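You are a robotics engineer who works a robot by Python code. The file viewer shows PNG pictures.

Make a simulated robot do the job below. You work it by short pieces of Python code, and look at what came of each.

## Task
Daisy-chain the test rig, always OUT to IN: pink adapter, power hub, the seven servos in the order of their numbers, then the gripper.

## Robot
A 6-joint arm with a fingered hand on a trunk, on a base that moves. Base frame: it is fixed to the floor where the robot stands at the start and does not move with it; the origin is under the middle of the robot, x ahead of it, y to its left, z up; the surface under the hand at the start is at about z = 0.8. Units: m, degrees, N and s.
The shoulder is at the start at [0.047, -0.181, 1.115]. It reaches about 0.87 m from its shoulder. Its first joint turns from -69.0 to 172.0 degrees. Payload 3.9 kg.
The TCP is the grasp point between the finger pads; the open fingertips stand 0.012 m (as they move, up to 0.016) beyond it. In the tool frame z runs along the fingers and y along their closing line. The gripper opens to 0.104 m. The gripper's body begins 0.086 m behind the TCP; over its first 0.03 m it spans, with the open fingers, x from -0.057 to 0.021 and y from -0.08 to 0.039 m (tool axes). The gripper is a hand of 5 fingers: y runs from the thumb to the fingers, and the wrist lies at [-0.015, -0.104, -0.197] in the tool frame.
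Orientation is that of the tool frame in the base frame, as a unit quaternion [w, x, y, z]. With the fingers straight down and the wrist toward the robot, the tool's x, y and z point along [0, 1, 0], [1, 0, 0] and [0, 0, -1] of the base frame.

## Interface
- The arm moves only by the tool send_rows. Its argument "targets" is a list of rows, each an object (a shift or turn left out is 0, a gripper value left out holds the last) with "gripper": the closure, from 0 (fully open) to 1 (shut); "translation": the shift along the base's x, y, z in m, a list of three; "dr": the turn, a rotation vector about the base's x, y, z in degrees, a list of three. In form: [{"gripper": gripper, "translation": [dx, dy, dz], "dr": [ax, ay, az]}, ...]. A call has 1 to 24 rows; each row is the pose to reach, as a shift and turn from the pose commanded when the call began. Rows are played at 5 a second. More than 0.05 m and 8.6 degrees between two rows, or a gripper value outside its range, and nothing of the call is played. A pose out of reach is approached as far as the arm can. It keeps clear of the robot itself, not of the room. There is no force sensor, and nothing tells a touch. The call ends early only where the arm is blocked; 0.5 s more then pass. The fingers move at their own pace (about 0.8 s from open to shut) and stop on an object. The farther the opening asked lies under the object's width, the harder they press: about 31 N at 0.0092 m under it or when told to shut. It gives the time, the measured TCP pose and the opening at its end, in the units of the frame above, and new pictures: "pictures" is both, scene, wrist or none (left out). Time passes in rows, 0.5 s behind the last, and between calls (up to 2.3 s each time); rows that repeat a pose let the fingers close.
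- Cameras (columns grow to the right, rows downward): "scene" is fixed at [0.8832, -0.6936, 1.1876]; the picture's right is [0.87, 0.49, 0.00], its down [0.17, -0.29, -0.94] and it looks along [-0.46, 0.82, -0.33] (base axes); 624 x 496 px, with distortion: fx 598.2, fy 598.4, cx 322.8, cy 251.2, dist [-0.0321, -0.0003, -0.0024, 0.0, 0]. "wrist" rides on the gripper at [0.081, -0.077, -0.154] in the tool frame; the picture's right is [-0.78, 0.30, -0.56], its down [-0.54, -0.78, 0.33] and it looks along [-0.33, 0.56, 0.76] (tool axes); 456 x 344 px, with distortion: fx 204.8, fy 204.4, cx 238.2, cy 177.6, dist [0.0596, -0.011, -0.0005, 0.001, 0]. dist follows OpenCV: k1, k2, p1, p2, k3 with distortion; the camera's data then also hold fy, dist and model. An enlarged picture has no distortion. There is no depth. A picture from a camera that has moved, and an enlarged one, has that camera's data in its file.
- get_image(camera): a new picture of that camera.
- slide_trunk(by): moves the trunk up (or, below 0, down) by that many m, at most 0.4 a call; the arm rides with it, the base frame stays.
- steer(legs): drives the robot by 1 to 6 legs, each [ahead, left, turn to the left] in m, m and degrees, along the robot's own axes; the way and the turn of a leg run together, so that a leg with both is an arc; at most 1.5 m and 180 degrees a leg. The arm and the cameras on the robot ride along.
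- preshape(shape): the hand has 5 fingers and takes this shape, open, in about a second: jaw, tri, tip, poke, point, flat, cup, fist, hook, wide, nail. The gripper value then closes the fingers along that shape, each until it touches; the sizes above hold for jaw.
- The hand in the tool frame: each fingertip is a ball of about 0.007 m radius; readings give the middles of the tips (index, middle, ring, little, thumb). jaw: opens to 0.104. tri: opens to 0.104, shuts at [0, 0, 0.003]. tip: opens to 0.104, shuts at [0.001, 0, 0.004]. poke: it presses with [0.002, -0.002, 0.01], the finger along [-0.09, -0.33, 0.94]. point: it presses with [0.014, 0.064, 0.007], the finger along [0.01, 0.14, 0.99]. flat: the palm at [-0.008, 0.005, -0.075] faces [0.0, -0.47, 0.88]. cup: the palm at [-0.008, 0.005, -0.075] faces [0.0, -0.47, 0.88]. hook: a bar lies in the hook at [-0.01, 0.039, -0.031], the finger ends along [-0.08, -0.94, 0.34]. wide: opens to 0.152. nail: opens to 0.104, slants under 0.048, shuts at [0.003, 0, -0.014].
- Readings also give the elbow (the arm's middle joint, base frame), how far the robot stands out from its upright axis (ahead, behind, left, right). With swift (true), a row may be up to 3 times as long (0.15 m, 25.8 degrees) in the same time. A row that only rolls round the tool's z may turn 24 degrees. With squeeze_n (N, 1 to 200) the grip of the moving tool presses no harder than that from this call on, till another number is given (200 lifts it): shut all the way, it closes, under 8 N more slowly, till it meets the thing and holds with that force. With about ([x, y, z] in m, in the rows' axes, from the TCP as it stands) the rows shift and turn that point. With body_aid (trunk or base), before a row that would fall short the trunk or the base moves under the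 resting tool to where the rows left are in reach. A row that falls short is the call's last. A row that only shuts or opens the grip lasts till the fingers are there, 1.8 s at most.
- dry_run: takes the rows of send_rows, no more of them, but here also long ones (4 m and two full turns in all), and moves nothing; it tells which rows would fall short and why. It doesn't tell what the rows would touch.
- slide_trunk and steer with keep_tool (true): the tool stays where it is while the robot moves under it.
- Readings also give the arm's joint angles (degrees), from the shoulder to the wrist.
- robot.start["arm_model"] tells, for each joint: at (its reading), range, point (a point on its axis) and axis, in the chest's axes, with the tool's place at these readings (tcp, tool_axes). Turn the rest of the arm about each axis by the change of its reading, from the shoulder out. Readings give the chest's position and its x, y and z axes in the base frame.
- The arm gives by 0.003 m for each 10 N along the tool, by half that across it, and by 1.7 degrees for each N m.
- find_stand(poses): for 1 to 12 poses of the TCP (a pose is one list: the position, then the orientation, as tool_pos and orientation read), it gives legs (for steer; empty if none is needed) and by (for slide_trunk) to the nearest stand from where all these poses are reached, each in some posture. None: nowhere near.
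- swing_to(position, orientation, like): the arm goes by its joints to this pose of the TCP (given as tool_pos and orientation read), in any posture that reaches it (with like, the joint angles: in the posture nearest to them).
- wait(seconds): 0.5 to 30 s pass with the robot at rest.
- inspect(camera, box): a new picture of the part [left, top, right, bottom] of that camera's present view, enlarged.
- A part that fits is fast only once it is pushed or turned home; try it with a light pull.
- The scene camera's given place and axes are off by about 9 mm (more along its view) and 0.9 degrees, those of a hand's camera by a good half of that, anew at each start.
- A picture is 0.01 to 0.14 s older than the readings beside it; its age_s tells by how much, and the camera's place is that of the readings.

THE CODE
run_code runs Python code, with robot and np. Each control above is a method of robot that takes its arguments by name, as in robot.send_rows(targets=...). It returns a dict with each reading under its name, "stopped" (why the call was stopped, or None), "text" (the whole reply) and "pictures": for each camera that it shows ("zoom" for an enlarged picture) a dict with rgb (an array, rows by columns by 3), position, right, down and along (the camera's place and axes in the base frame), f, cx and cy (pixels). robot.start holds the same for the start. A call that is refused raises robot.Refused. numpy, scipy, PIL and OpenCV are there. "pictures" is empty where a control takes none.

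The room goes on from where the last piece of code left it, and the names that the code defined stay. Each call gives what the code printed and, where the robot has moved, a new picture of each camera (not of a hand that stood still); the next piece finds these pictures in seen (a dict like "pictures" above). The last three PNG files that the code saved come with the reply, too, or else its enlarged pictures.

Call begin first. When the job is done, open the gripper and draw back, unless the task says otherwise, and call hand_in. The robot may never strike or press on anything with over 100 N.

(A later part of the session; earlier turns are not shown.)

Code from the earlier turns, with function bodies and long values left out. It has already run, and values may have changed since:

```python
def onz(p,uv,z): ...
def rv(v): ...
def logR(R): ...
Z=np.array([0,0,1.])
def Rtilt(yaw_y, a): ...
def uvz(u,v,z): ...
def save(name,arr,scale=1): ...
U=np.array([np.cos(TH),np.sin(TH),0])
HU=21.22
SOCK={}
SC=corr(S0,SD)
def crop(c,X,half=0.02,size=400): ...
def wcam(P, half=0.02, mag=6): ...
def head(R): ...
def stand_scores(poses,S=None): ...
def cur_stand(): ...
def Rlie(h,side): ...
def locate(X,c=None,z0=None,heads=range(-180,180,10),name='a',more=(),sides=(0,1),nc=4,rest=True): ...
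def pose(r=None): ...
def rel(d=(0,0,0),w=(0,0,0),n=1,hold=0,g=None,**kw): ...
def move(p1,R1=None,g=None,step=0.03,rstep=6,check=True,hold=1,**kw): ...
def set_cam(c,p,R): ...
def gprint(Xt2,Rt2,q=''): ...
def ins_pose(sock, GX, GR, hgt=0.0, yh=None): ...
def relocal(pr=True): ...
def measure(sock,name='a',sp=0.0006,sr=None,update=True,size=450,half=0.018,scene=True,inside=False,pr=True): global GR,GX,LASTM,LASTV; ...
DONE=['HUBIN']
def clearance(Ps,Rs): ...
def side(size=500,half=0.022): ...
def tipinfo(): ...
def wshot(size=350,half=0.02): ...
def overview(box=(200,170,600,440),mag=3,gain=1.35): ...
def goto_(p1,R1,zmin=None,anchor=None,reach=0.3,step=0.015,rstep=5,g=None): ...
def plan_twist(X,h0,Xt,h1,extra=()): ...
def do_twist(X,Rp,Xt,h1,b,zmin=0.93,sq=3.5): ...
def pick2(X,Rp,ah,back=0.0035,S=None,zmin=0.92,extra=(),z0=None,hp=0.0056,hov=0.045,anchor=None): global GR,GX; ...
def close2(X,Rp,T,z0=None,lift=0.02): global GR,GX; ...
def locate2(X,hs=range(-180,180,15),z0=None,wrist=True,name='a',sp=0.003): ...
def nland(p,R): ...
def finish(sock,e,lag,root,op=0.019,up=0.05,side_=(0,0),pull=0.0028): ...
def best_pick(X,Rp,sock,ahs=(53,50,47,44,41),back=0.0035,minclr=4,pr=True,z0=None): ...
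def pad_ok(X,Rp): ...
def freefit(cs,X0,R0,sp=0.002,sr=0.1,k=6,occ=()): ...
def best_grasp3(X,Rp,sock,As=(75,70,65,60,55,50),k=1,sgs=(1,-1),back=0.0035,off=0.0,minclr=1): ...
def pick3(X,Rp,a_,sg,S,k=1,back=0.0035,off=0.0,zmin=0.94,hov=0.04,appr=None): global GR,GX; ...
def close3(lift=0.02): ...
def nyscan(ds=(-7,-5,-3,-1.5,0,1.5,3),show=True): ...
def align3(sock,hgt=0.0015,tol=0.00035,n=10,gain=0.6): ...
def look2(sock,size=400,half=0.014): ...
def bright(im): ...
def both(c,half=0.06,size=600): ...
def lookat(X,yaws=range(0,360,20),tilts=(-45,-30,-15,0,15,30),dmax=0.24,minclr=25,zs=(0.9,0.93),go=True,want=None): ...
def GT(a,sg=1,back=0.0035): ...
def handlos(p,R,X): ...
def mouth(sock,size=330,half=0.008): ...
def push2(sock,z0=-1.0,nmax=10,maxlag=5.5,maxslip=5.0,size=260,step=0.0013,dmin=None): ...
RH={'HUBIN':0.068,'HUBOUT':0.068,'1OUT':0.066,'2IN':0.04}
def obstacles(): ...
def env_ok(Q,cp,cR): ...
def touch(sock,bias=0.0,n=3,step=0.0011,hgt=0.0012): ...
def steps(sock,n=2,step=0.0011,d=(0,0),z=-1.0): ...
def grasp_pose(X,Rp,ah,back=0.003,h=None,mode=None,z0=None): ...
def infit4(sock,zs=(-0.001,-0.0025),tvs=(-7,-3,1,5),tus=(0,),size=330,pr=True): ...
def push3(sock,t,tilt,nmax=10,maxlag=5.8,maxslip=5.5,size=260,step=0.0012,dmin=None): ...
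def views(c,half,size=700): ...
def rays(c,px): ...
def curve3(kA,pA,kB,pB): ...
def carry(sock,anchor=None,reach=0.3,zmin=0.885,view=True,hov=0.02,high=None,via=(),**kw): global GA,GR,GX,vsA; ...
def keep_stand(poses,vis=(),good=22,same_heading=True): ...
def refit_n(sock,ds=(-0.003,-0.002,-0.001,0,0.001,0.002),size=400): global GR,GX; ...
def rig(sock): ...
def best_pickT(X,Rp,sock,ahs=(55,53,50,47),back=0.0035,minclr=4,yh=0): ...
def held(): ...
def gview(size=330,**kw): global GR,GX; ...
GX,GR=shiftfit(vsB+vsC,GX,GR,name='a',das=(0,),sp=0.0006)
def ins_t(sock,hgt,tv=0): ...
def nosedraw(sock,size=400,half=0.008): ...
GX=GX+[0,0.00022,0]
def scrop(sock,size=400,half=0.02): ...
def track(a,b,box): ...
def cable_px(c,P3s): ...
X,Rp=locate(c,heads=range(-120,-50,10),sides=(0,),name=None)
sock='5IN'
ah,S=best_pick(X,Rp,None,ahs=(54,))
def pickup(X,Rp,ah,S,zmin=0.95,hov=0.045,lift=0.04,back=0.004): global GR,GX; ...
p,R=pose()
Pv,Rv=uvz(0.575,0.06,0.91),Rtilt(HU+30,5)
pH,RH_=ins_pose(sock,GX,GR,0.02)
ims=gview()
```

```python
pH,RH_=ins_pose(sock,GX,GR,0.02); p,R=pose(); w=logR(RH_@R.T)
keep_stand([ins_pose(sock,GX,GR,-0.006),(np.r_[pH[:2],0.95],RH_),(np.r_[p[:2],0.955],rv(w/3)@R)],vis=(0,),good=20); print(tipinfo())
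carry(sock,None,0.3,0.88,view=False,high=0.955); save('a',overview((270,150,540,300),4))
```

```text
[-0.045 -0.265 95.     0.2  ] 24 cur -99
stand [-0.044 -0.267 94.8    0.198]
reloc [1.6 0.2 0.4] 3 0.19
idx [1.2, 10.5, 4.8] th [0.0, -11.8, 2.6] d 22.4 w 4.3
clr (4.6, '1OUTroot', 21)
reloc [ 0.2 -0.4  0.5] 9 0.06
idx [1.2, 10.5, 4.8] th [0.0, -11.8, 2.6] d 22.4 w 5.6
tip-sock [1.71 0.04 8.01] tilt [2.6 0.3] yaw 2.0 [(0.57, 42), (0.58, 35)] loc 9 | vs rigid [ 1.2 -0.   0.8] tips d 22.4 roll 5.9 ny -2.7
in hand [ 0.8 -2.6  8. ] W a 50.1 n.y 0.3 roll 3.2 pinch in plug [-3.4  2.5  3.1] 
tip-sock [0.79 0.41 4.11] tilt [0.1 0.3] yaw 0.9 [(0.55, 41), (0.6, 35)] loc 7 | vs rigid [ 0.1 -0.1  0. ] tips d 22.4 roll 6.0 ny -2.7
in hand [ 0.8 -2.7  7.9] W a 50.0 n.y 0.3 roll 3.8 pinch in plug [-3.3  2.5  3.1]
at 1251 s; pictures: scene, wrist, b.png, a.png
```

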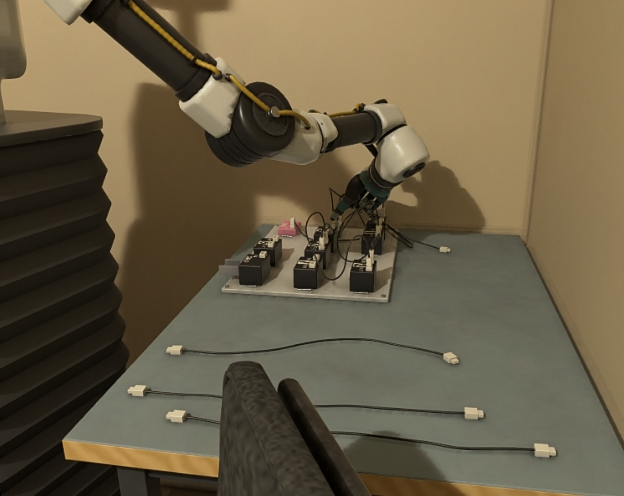

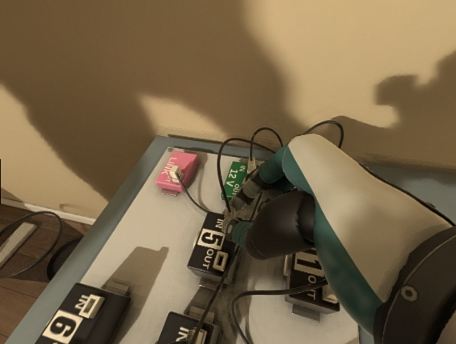

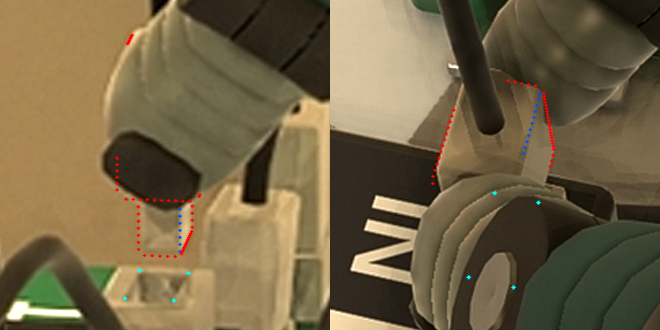

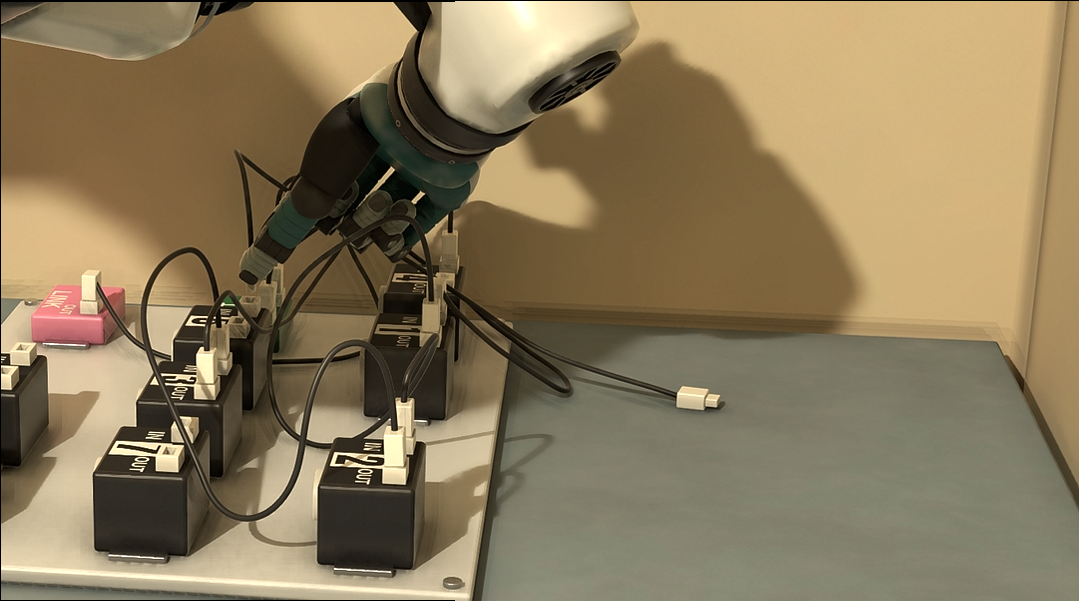

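```python
move(*ins_pose(sock,GX,GR,0.003),step=0.004,rstep=3); e,lag,t=touch(sock)
```

```text
[-0.97  0.04  2.77]; [-0.46 -0.3   1.6 ]; [-0.48 -0.32  1.77]; [-0.05  0.32  1.65]; 
nose [ 0.03 -0.01]
rigid [-0.7 -0.   1.7] lag [-0.6 -0.2  1.1] d 22.4 | fit [-0.7  0.2  1.5] tilt [0. 0.] yaw 0 [0.54, 0.62]
rigid [0.5 0.  0.4] lag [ 0.2 -0.2  1. ] d 22.4 | fit [-0.1  0.2  0.8] tilt [-2.  1.] yaw 1 [0.58, 0.64]
rigid [-0.3 -0.4 -0.9] lag [-0.3 -0.5  0.8] d 22.4 | fit [-0.3  0.3 -0.7] tilt [1. 1.] yaw 0 [0.58, 0.62]
rigid [ 0.9  0.2 -2.4] lag [ 0.7 -0.2  0.4] d 20.8 | fit [-0.2  0.2 -2.1] tilt [-1.  0.] yaw -0 [0.63, 0.63]
at 1257 s; pictures: scene, wrist, a.png
```

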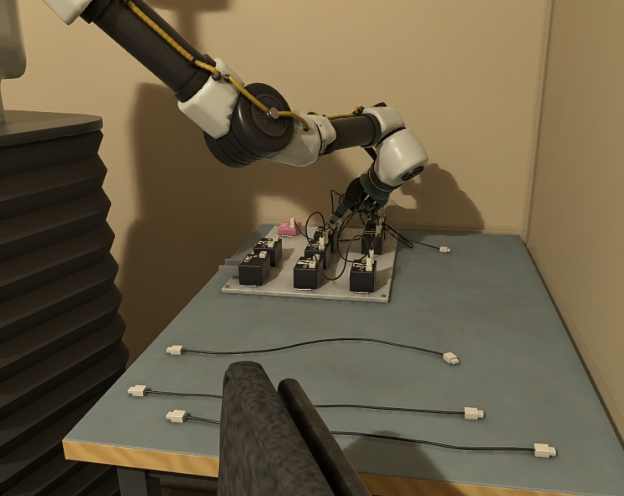

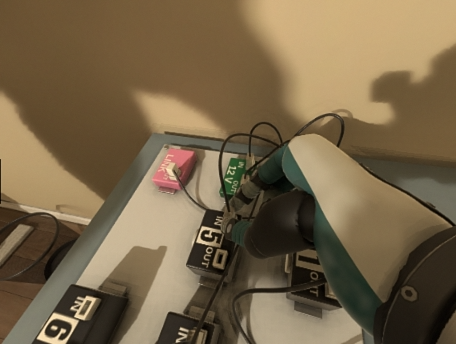

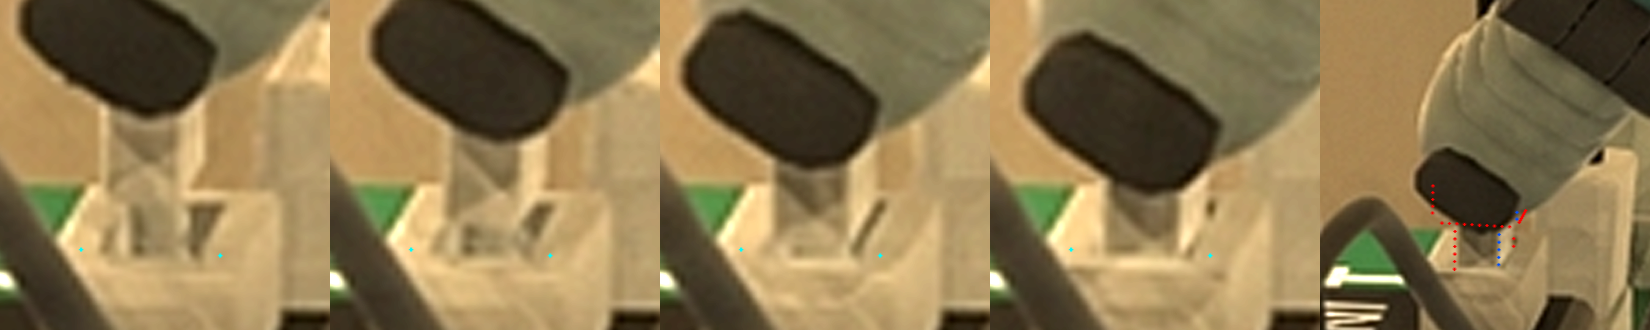

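```python
e,lag,home,t,tilt=push3(sock,np.array([0,0,-1.3]),np.array([-2,0]),maxslip=6)
```

```text
rigid [ 0.9  0.2 -2.5] lag [ 1.  -0.1  1.4] d 20.9 | fit [-0.4  0.1 -3.2] tilt [-2. -4.] yaw -1 [0.64, 0.69] 
rigid [ 0.9  0.1 -2.9] lag [1.2 0.4 2.3] d 20.9 | fit [-0.3  0.1 -3.3] tilt [-2. -0.] yaw -1 [0.63, 0.69] 
rigid [ 0.7  0.1 -3. ] lag [1.2 0.3 3.4] d 20.9 | fit [-0.4  0.1 -4.2] tilt [-0. -4.] yaw -0 [0.62, 0.69] 
rigid [ 1.  -0.5 -4.1] lag [1.6 0.4 3.5] d 22.7 | fit [-0.5 -0.1 -5.4] tilt [-2. -4.] yaw -1 [0.62, 0.66] 
rigid [ 0.3 -0.9 -4.6] lag [1.2 0.6 4.2] d 22.1 | fit [-0.3  0.  -5.9] tilt [ 1. -4.] yaw -0 [0.63, 0.63] 
rigid [ 0.2 -1.3 -5.6] lag [1.  0.8 4.3] d 21.9 | fit [-0.9 -0.3 -6.8] tilt [-1. -3.] yaw -1 [0.68, 0.67] 
rigid [ 0.4 -1.7 -7.3] lag [1.3 0.8 3.9] d 21.9 | fit [-0.2 -0.3 -6.5] tilt [-2.  1.] yaw 0 [0.46, 0.68] 
rigid [ 0.4 -1.8 -7.9] lag [1.6 0.6 4.5] d 21.9 | fit [-0.2 -0.  -5.7] tilt [-2.  4.] yaw -0 [0.57, 0.68] 
home 2
at 1263 s; pictures: scene, wrist, a.png
```

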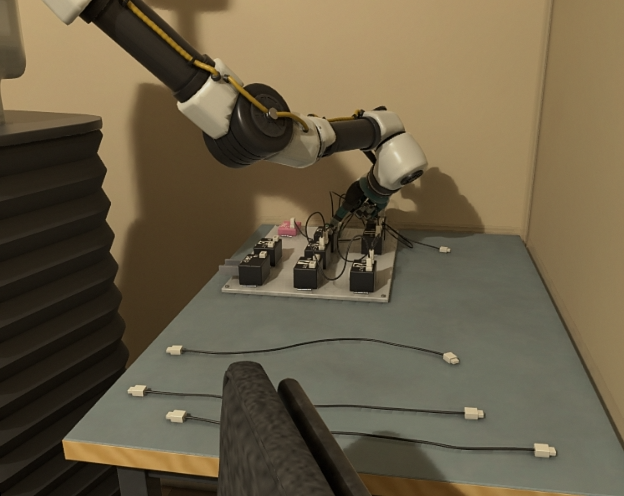

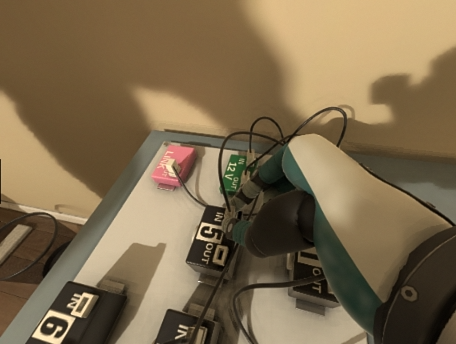

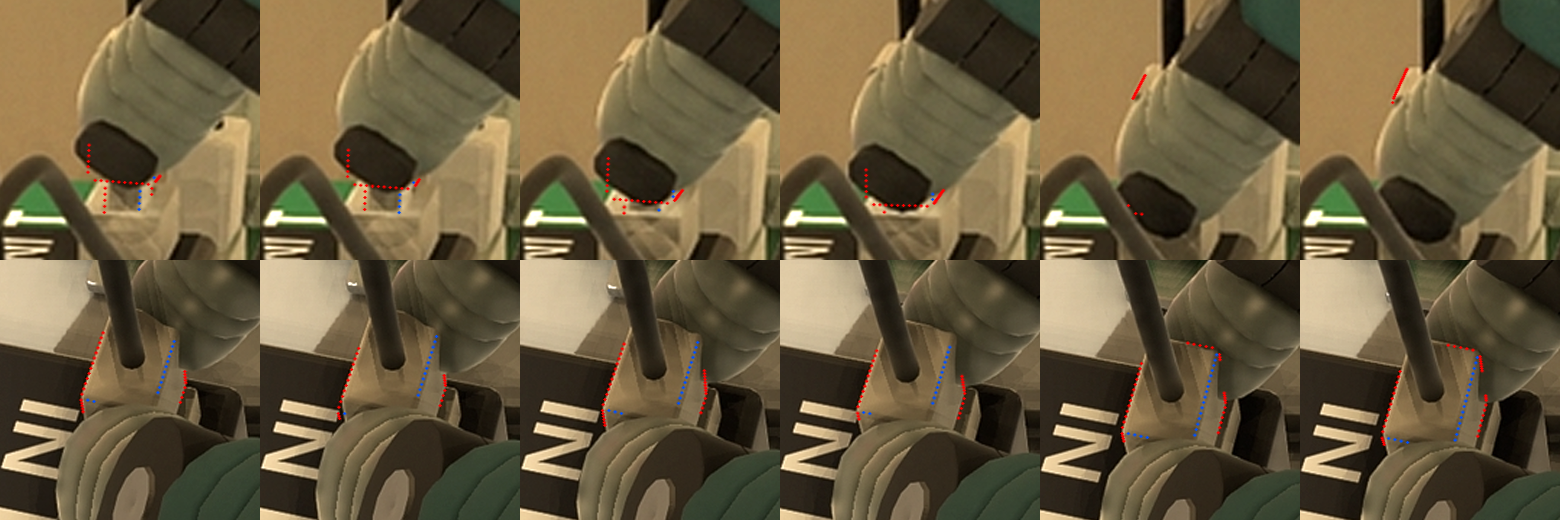

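```python
rel(uvz(-0.0002,0.0012,-0.0005),n=2,hold=1); im,e,lag,t,tilt,dd=infit4(sock,zs=(-0.0045,-0.006),tvs=(-3,0,3),pr=2)
RH['5IN']=0.065; finish(sock,e,lag,True,op=0.018,up=0.06,side_=(0.01,-0.005)); print(DONE); save('a',np.hstack([overview((270,150,480,300),4),mouth(sock,600)]))
```

```text
rigid [ 0.4 -1.3 -8.2] lag [ 1.8 -0.1  4.7] d 21.9 | fit [-0.2 -0.5 -6.3] tilt [-2. -0.] yaw 0 [0.53, 0.67] [(18, 0, np.float64(-6.3)), (18, -2, np.float64(-7.0)), (17, 0, np.float64(-5.7))]
rigid [-0.4 -2.3 -5.7] lag [-0.5 -1.  -1.3] d 22.4 | fit [-0.2 -0.2 -6.2] tilt [0. 1.] yaw 0 [0.6, 0.69]
5IN tip [-0.22 -0.02 -5.9 ] tilt [-0.1  0.2] [(0.57, 86)]
['HUBIN', 'LINKOUT', 'HUBOUT', '1IN', '1OUT', '2IN', '3IN', '2OUT', '3OUT', '4IN', '5IN']
at 1272 s; pictures: scene, wrist, b.png, a.png
```

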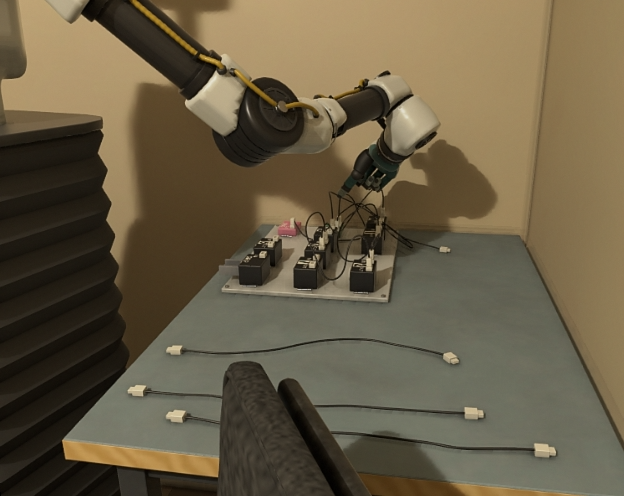

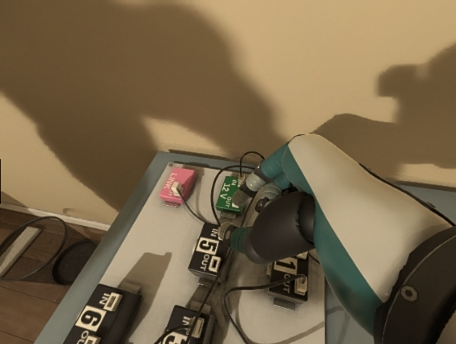

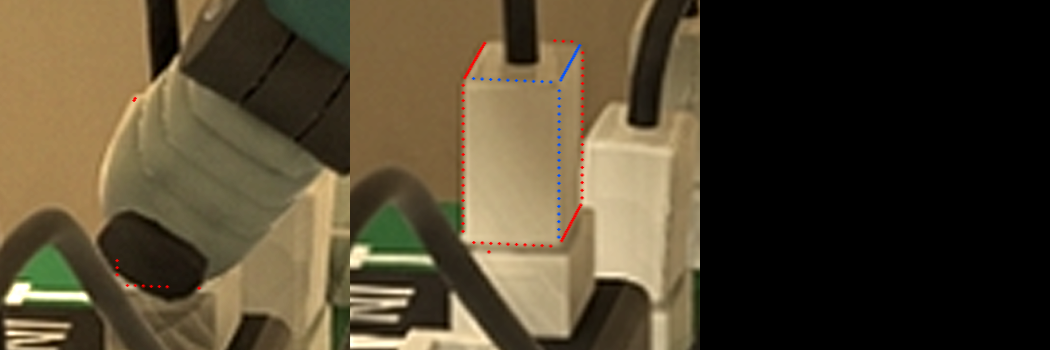

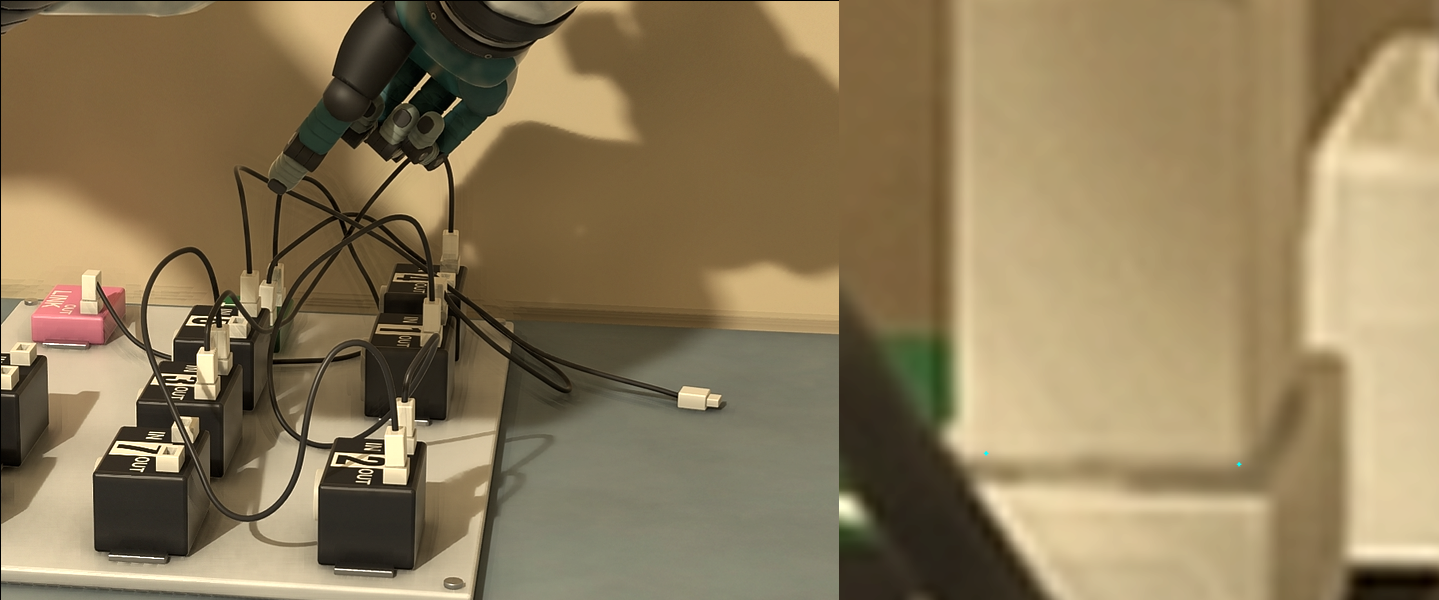

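```python
p,R=pose(); goto_(p+uvz(0.02,0,0.04),R); sock='4OUT'; c=onz(SC,[(444.5,249.5)],0.8045)[0]
goto_(uvz(0.62,0.17,0.98),Rtilt(HU+50,0),zmin=0.95); relocal()
X,Rp=locate(c,heads=range(-50,30,10),sides=(0,),name=None); save('a',both(uvz(0.54,0.19,0.84),0.12,700))
ah,S=best_pick(X,Rp,sock)
for h in (-60,-45,-30,15,30,45):
    print(h,[[clearance(*[[x] for x in grasp_pose(X+uvz(du,dv,0),Rlie(h,0),53,0.0035,h=0.0074)])[0] for du,dv in ((0,0),(0.02,0),(0.01,0.03),(0.01,-0.04))]])
```

```text
reloc [ 0.8 -1.3  0.9] 5 0.1
plug [0.623  0.1838 0.8046] head -12.5 up [ 0.   -0.03  1.  ] score 1.03 iou 0.91 next [(1.01, 0, -13), (0.98, 0, -13), (0.98, 0, -13)]
53 clr (-16.5, '1OUTroot', 29)
50 clr (-15.9, '1OUTroot', 29)
47 clr (-13.5, '1OUTroot', 29)
44 clr (-8.9, '1OUTroot', 29)
41 clr (-3.0, '1OUTroot', 29)
-60 [[-16.0, -15.8, -11.4, -22.9]]
-45 [[1.6, -7.5, -19.4, 2.5]]
-30 [[-7.4, 5.8, 0.9, -16.1]]
15 [[10.1, 12.8, 8.0, 1.2]]
30 [[4.2, 10.1, 12.8, -13.5]]
45 [[19.1, 19.1, 19.1, 19.1]]
at 1276 s; pictures: scene, wrist, a.png
```

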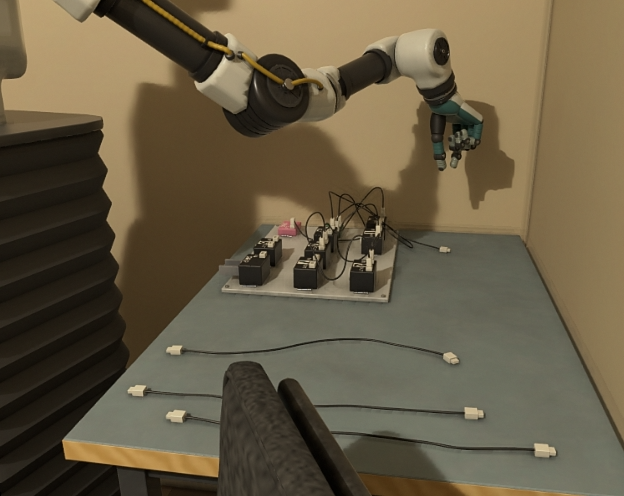

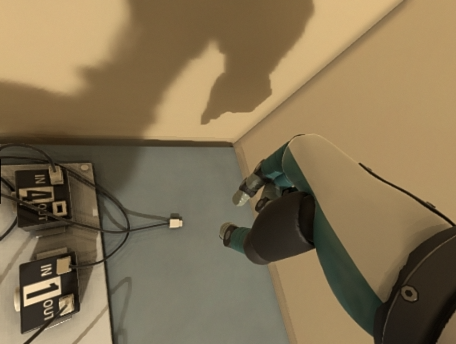

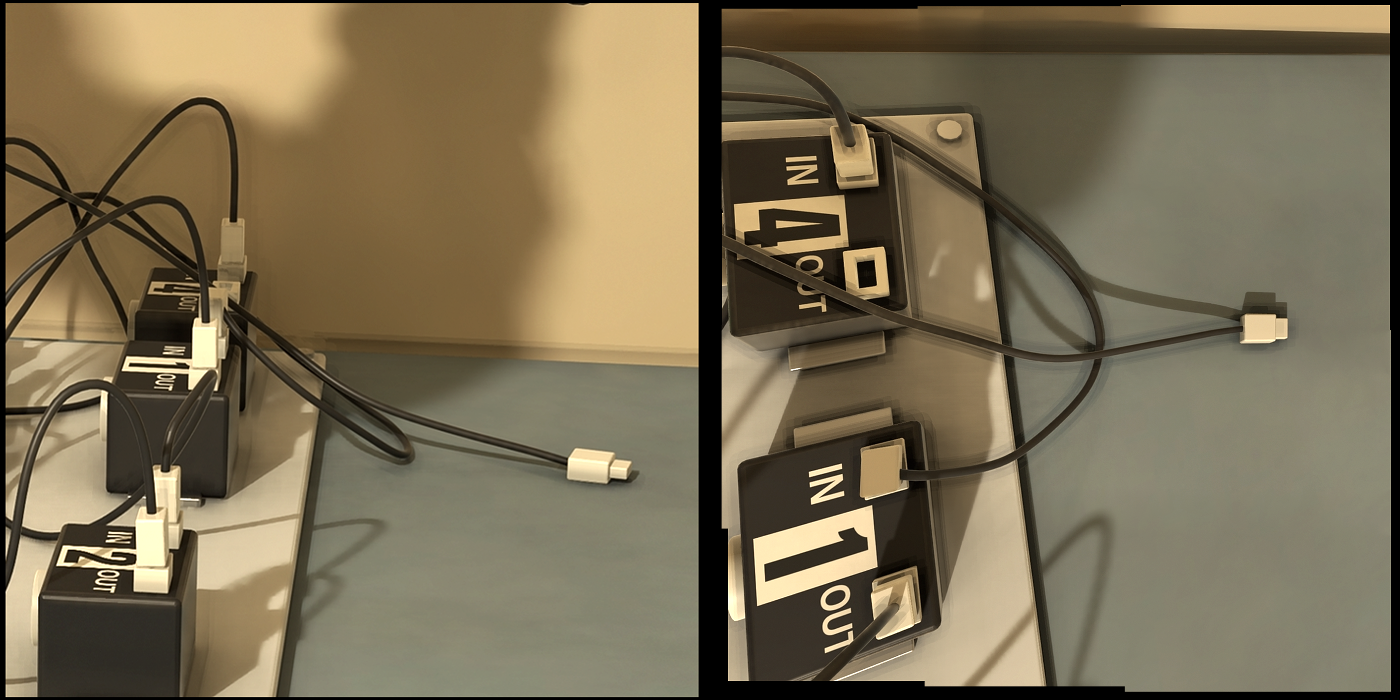

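```python
Xt=X+uvz(-0.005,0.05,0); b=plan_twist(X,head(Rp),Xt,55); im=do_twist(X,Rp,Xt,55,b,zmin=0.95)
p,R=pose(); goto_(p+0.05*Z,R); X,Rp=locate2(Xt,hs=range(0,80,15),name='b'); save('a',np.hstack([im,overview((370,200,500,275),4)]))
ah,S=best_pick(X,Rp,sock)
```

```text
18 (1, 1, 15) [-0.015 -0.123 95.     0.1  ] (11.8, '1OUTroot', 31)
-2 (1, 1, 0) [-0.045 -0.265 95.     0.   ] (28.7, 'table', 10)
-2 (1, 1, -12) [ -0.08   -0.218 105.      0.   ] (19.3, 'bwall', 30)
ride [0.58 0.08 1.08] -> [0.61 0.22 0.96]
stand [-0.016 -0.125 94.9    0.1  ]
hand corr [-0.2 -0.9 -0.2] [(78, 78)]
hand corr [0.1 0.  0.3] [(72, 72)]
idx [1.5, 10.6, 5.2] th [-0.7, -11.6, 3.3] d 22.4 w 4.0
idx [1.9, 8.9, 5.1] th [-0.4, -12.6, 2.4] d 21.8 w 3.7
plug [0.6179 0.2344 0.8046] head 57.6 [(0.68, 96), (0.69, 124)] wrist-scene [ 0.1 -0.2  0. ] [(85, 58), (85, 58), (85, 58)]
Traceback (most recent call last):
  File "code325", line 2, in <module>
    p,R=pose(); goto_(p+0.05*Z,R); X,Rp=locate2(Xt,hs=range(0,80,15),name='b'); save('a',np.hstack([im,overview((370,200,500,275),4)]))
                                                                                         ~~~~~~~~~^^^^^^^^^^^^^^^^^^^^^^^^^^^^^^^^^^^^
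ValueError: all the input array dimensions except for the concatenation axis must match exactly, but along dimension 0, the array at index 0 has size 300 and the array at index 1 has size 497
at 1294 s; pictures: scene, wrist, b.png
```

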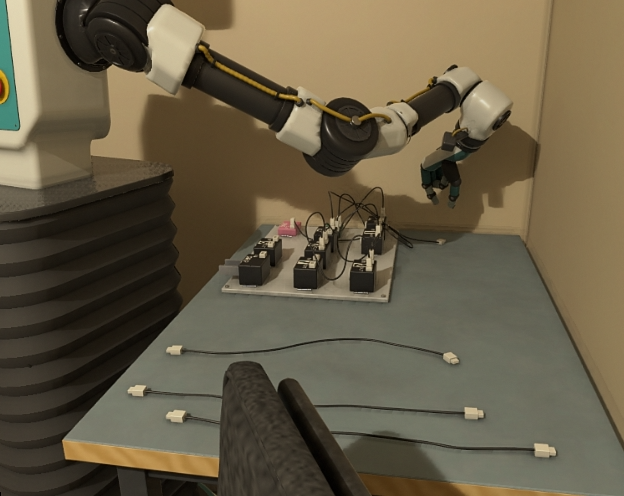

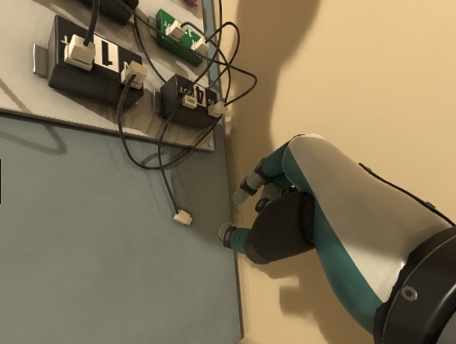

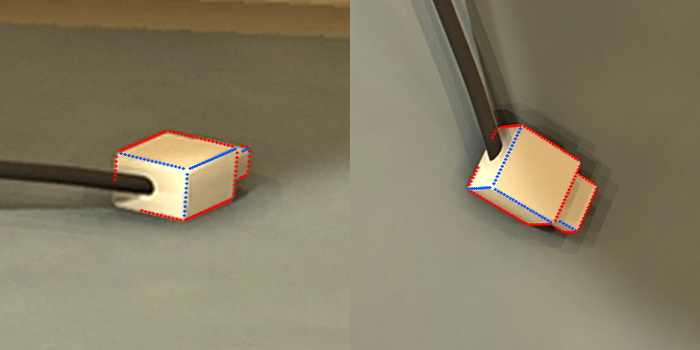

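```python
ah,S=best_pick(X,Rp,sock,ahs=(54,52,50))
if ah is None: ah,S=best_pick(X,Rp,None,ahs=(54,52,50))
print(pickup(X,Rp,ah,S))
```

```text
54 (17.6, 'table', 31) [-0.015 -0.123 85.     0.1  ] 22 [[24, 37, 71, 86, -57, -128], [39, 31, 65, 75, -90, -20]]
clr (17.6, 'table', 31)
ride [0.6  0.21 0.96] -> [0.65 0.09 0.96]
stand [-0.018 -0.123 85.5    0.101]
hand corr [-0.1  0.1  0.7] [(63, 69)]
hand corr [0.  0.2 0.9] [(69, 72)]
hand corr [-0.4  0.1  0.6] [(66, 69)]
final off [-0.2  0.2  1.4]
PC in plug [-3.9  1.3  2.9]
idx [0.3, 12.1, 4.0] th [0.2, -10.6, 2.8] d 22.7 w 5.4
idx [0.3, 12.1, 4.0] th [0.1, -11.3, 2.6] d 23.4 w 6.6
in hand [ 1.1 -1.2  8.6] W a 54.1 n.y -0.1 roll -0.0 pinch in plug [-3.9  1.2  3.3] 
idx [0.3, 12.1, 4.0] th [0.1, -11.3, 2.6] d 23.4 w 6.6
True
at 1306 s; pictures: scene, wrist, a.png
```

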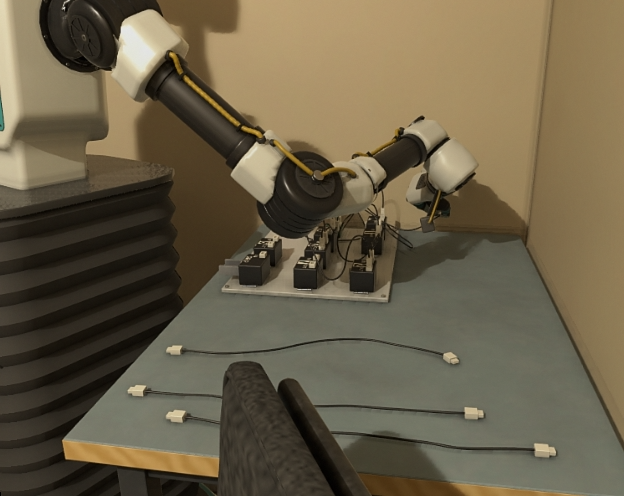

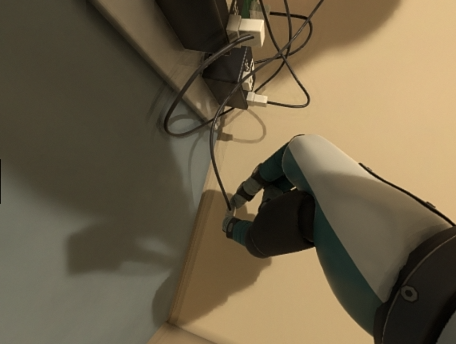

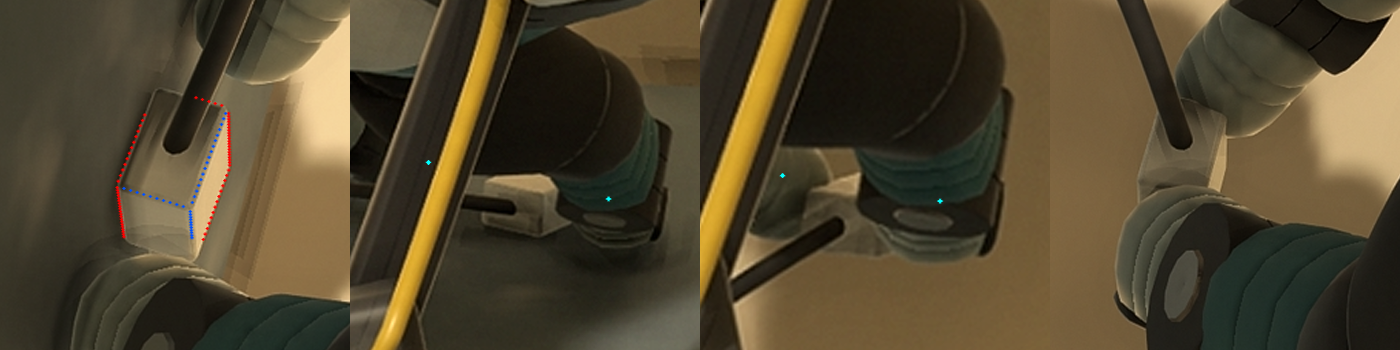

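```python
anchor=SOCK['5IN']+0.03*Z
W=[(uvz(0.60,0.21,0.92),Rtilt(HU+100,20)),(uvz(0.57,0.2,0.93),Rtilt(HU+35,0)),(uvz(0.52,0.22,1.04),Rtilt(HU+60,-15)),(uvz(0.41,0.225,1.05),Rtilt(HU+70,-30)),(uvz(0.41,0.225,0.985),Rtilt(HU+80,-35)),ins_pose(sock,GX,GR,0.09)]
print([round(stand_scores([w],cur_stand()[None])[0][0]) for w in W],[clearance([a],[b])[0] for a,b in W],[nland(*w) for w in W])
goto_(*W[0],zmin=0.86,anchor=anchor)
keep_stand(W[1:]+[ins_pose(sock,GX,GR,-0.006)],vis=(5,),good=16)
goto_(*W[1],zmin=0.9,anchor=anchor); print(tipinfo()); ims=gview(); save('a',np.hstack(ims))
```

```text
[32, 23, 16, 19, 25, 19] [83.9, 69.7, 87.9, 82.3, 76.6, 54.4] [4, 7, 0, 0, 12, 11]
[-0.018 -0.123 85.5    0.101] 16 cur 16
idx [0.3, 12.1, 4.0] th [0.1, -11.3, 2.6] d 23.4 w 6.6
reloc [ 0.3 -0.9 -0.1] 4 0.05
in hand [ 0.9 -0.9  8.8] W a 54.0 n.y -1.7 roll 6.7 pinch in plug [-4.2  0.4  3.3] [(0.66, 96), (0.66, 40)]
in hand [ 0.9 -0.9  8.8] W a 53.8 n.y -2.1 roll 6.7 pinch in plug [-4.2  0.4  3.4] [(0.66, 96), (0.66, 39)]
at 1312 s; pictures: scene, wrist, a.png
```

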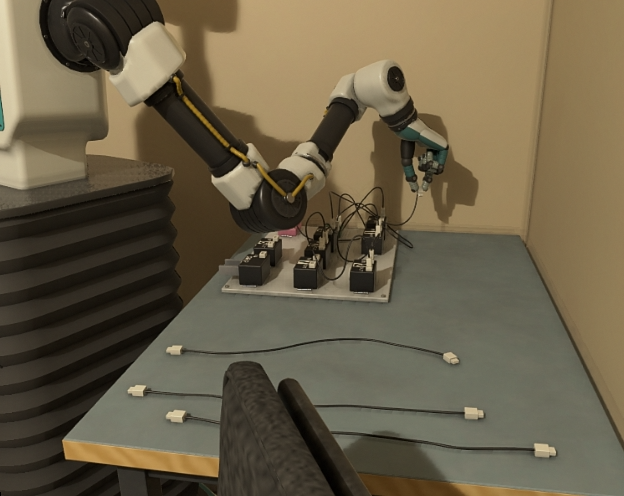

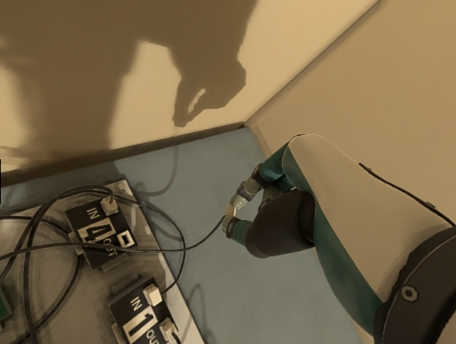

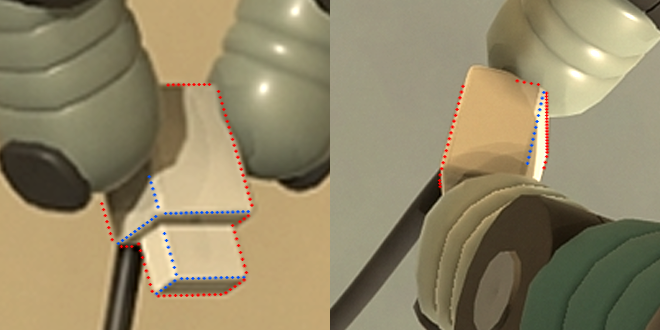

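```python
W=[(uvz(0.53,0.21,1.03),Rtilt(HU+70,25)),(uvz(0.43,0.22,1.07),Rtilt(HU+80,25)),(uvz(0.40,0.22,1.0),Rtilt(HU+85,20)),(uvz(0.47,0.22,0.95),Rtilt(HU+90,5))]
print([round(stand_scores([w],cur_stand()[None])[0][0]) for w in W],[clearance([a],[b])[0] for a,b in W])
keep_stand(W+[ins_pose(sock,GX,GR,-0.006)],vis=(4,),good=14)
ims=[]
for i,w in enumerate(W):
    goto_(*w,zmin=min(pose()[0][2],w[0][2]),anchor=anchor)
    if i: ims.append(overview((270,60,440,280),2.6))
print(tipinfo()); save('a',np.hstack(ims))
```

```text
[-99, -99, -99, 17] [84.9, 77.5, 78.8, 50.9]
[-0.08  -0.028 85.     0.2  ] 9 cur -99
stand [-0.075 -0.029 85.2    0.2  ]
reloc [-0.6 -0.1  0. ] 4 0.08
idx [0.7, 11.5, 4.4] th [0.1, -11.3, 2.6] d 22.9 w 6.2
at 1326 s; pictures: scene, wrist, a.png
```

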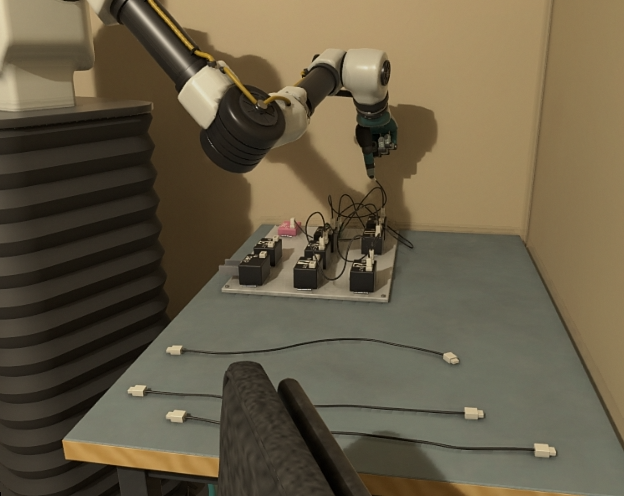

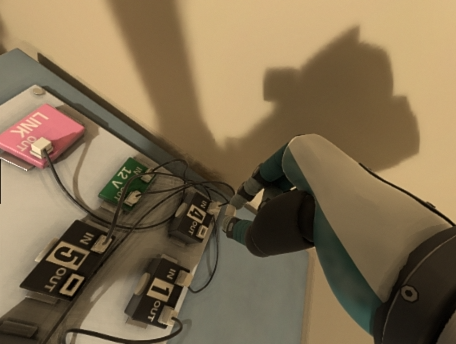

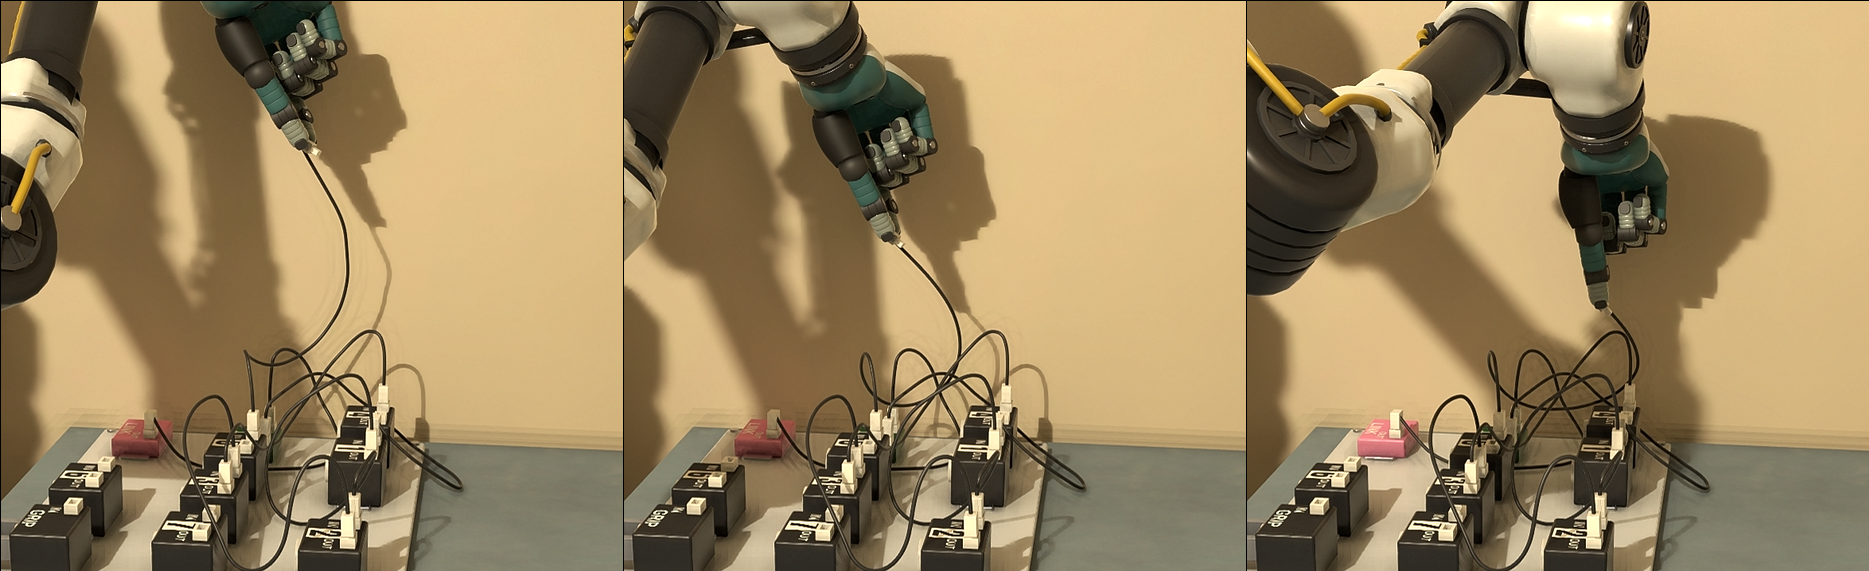

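```python
ims=[]
for du,hg in ((0.0,0.08),(0.0,0.05),(0,0.025)):
    P,R=ins_pose(sock,GX,GR,hg); goto_(P+du*U,R,zmin=min(pose()[0][2],P[2]),anchor=anchor); ims.append(overview((320,140,430,270),4))
print(tipinfo()); relocal(); p,R=pose(); c=SOCK[sock]+0.02*Z; w=set_cam(wcam([c],0.08),p,R); save('a',np.hstack(ims+[bright(crop(w,c,0.08,ims[0].shape[0])['rgb'])]))
```

```text
idx [0.7, 11.5, 4.4] th [0.1, -11.3, 2.6] d 22.9 w 6.2
reloc [-1.4  0.8 -0.1] 8 0.08
at 1330 s; pictures: scene, wrist
```

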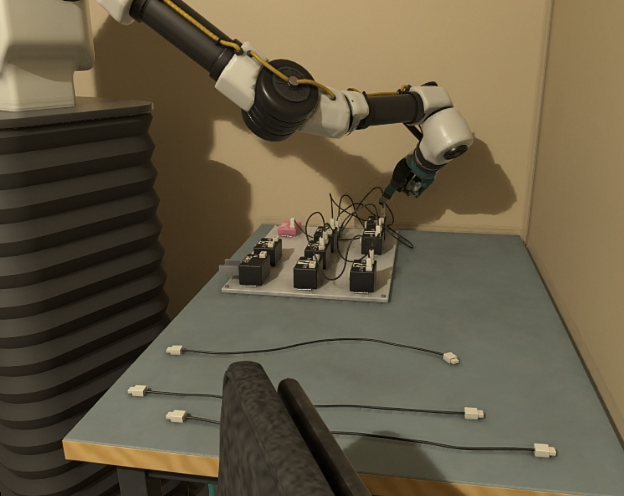

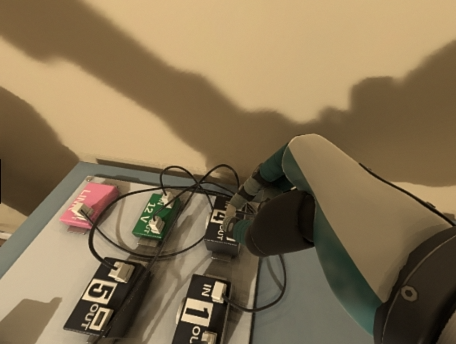

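```python
print([i.shape for i in ims]); save('b',both(SOCK[sock]+0.015*Z+0.005*U,0.06,650))
```

```text
[(520, 623, 3), (520, 623, 3), (520, 623, 3)]
at 1330 s; pictures: b.png
```

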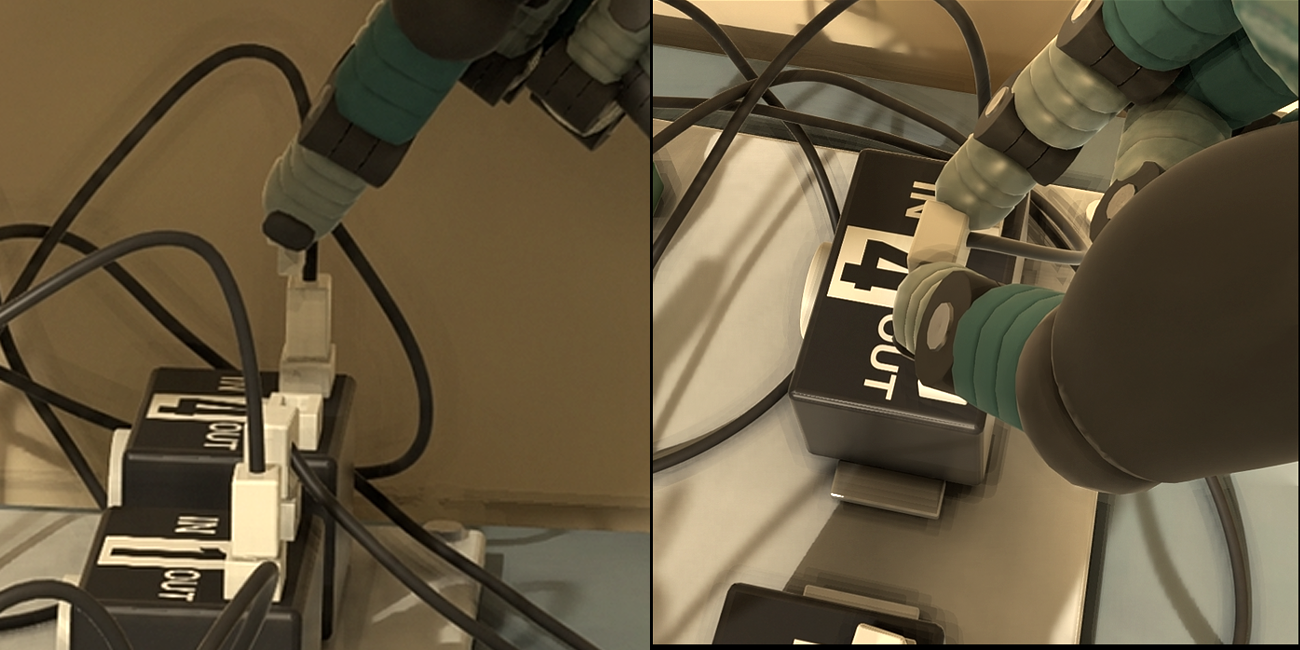

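```python
GA=(GX.copy(),GR.copy()); move(*ins_pose(sock,GX,GR,0.008),step=0.005); measure(sock,sp=0.0005,sr=(0.04,0.05,0.008),size=400,half=0.016,name=None); gprint(GX,GR); m1=LASTM
move(*ins_pose(sock,GX,GR,0.003),step=0.004,rstep=3); relocal(); save('a',np.hstack([m1,nosedraw(sock),mouth(sock,400)]))
```

```text
tip-sock [ 1.5  -0.67  7.55] tilt [-0.5  0.1] yaw -2.9 [(0.53, 40), (0.69, 38)] loc 10 | vs rigid [ 0.  -0.2 -0.2] tips d 22.9 roll 3.9 ny -0.6
in hand [ 0.7 -1.2  8.9] W a 54.3 n.y -2.2 roll 3.9 pinch in plug [-4.4  0.8  3.2] 
reloc [-0.   0.6 -0.2] 10 0.11
tip [-0.35  0.21  3.11] lag [-0.  0.  0.]
at 1332 s; pictures: scene, wrist, a.png
```

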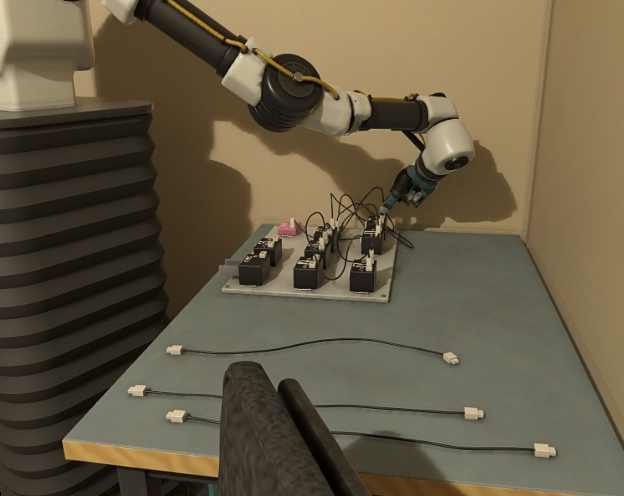

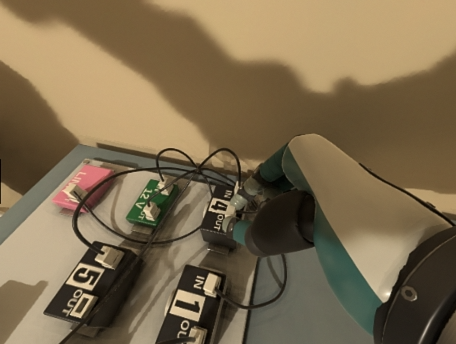

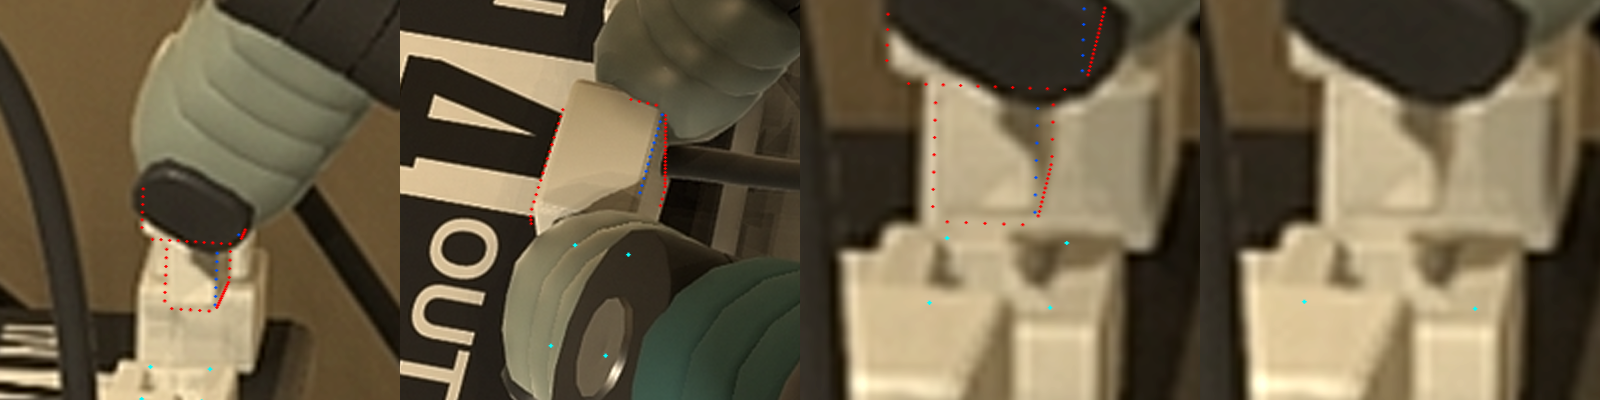

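```python
GX=GX-0.0004*GR[:,0]; e,lag,t=touch(sock)
```

```text
[-0.35  0.21  3.51]; [0.39 0.16 2.13]; [ 0.37 -0.33  1.6 ]; [ 0.53 -0.54  1.39]; [-0.93  0.41  1.52]; [-0.63  0.    1.31]; [0.26 0.45 0.79]; [-0.34 -0.08  0.73]; 
nose [-0.27 -0.29]
rigid [ 0.   0.2 -0.1] lag [0.2 0.3 0.2] d 22.9 | fit [-0.5  0.3  0.1] tilt [-2.  1.] yaw -0 [0.61, 0.72]
rigid [-0.5  0.4 -0.7] lag [-0.3  0.5  0.7] d 22.6 | fit [-0.6  0.2 -0. ] tilt [-1.  0.] yaw -1 [0.59, 0.68]
rigid [-0.  -0.3 -1.5] lag [-0.1 -0.   1.1] d 22.6 | fit [-0.6 -0.4 -2.2] tilt [-1. -1.] yaw 0 [0.55, 0.73]
at 1340 s; pictures: scene, wrist, a.png
```

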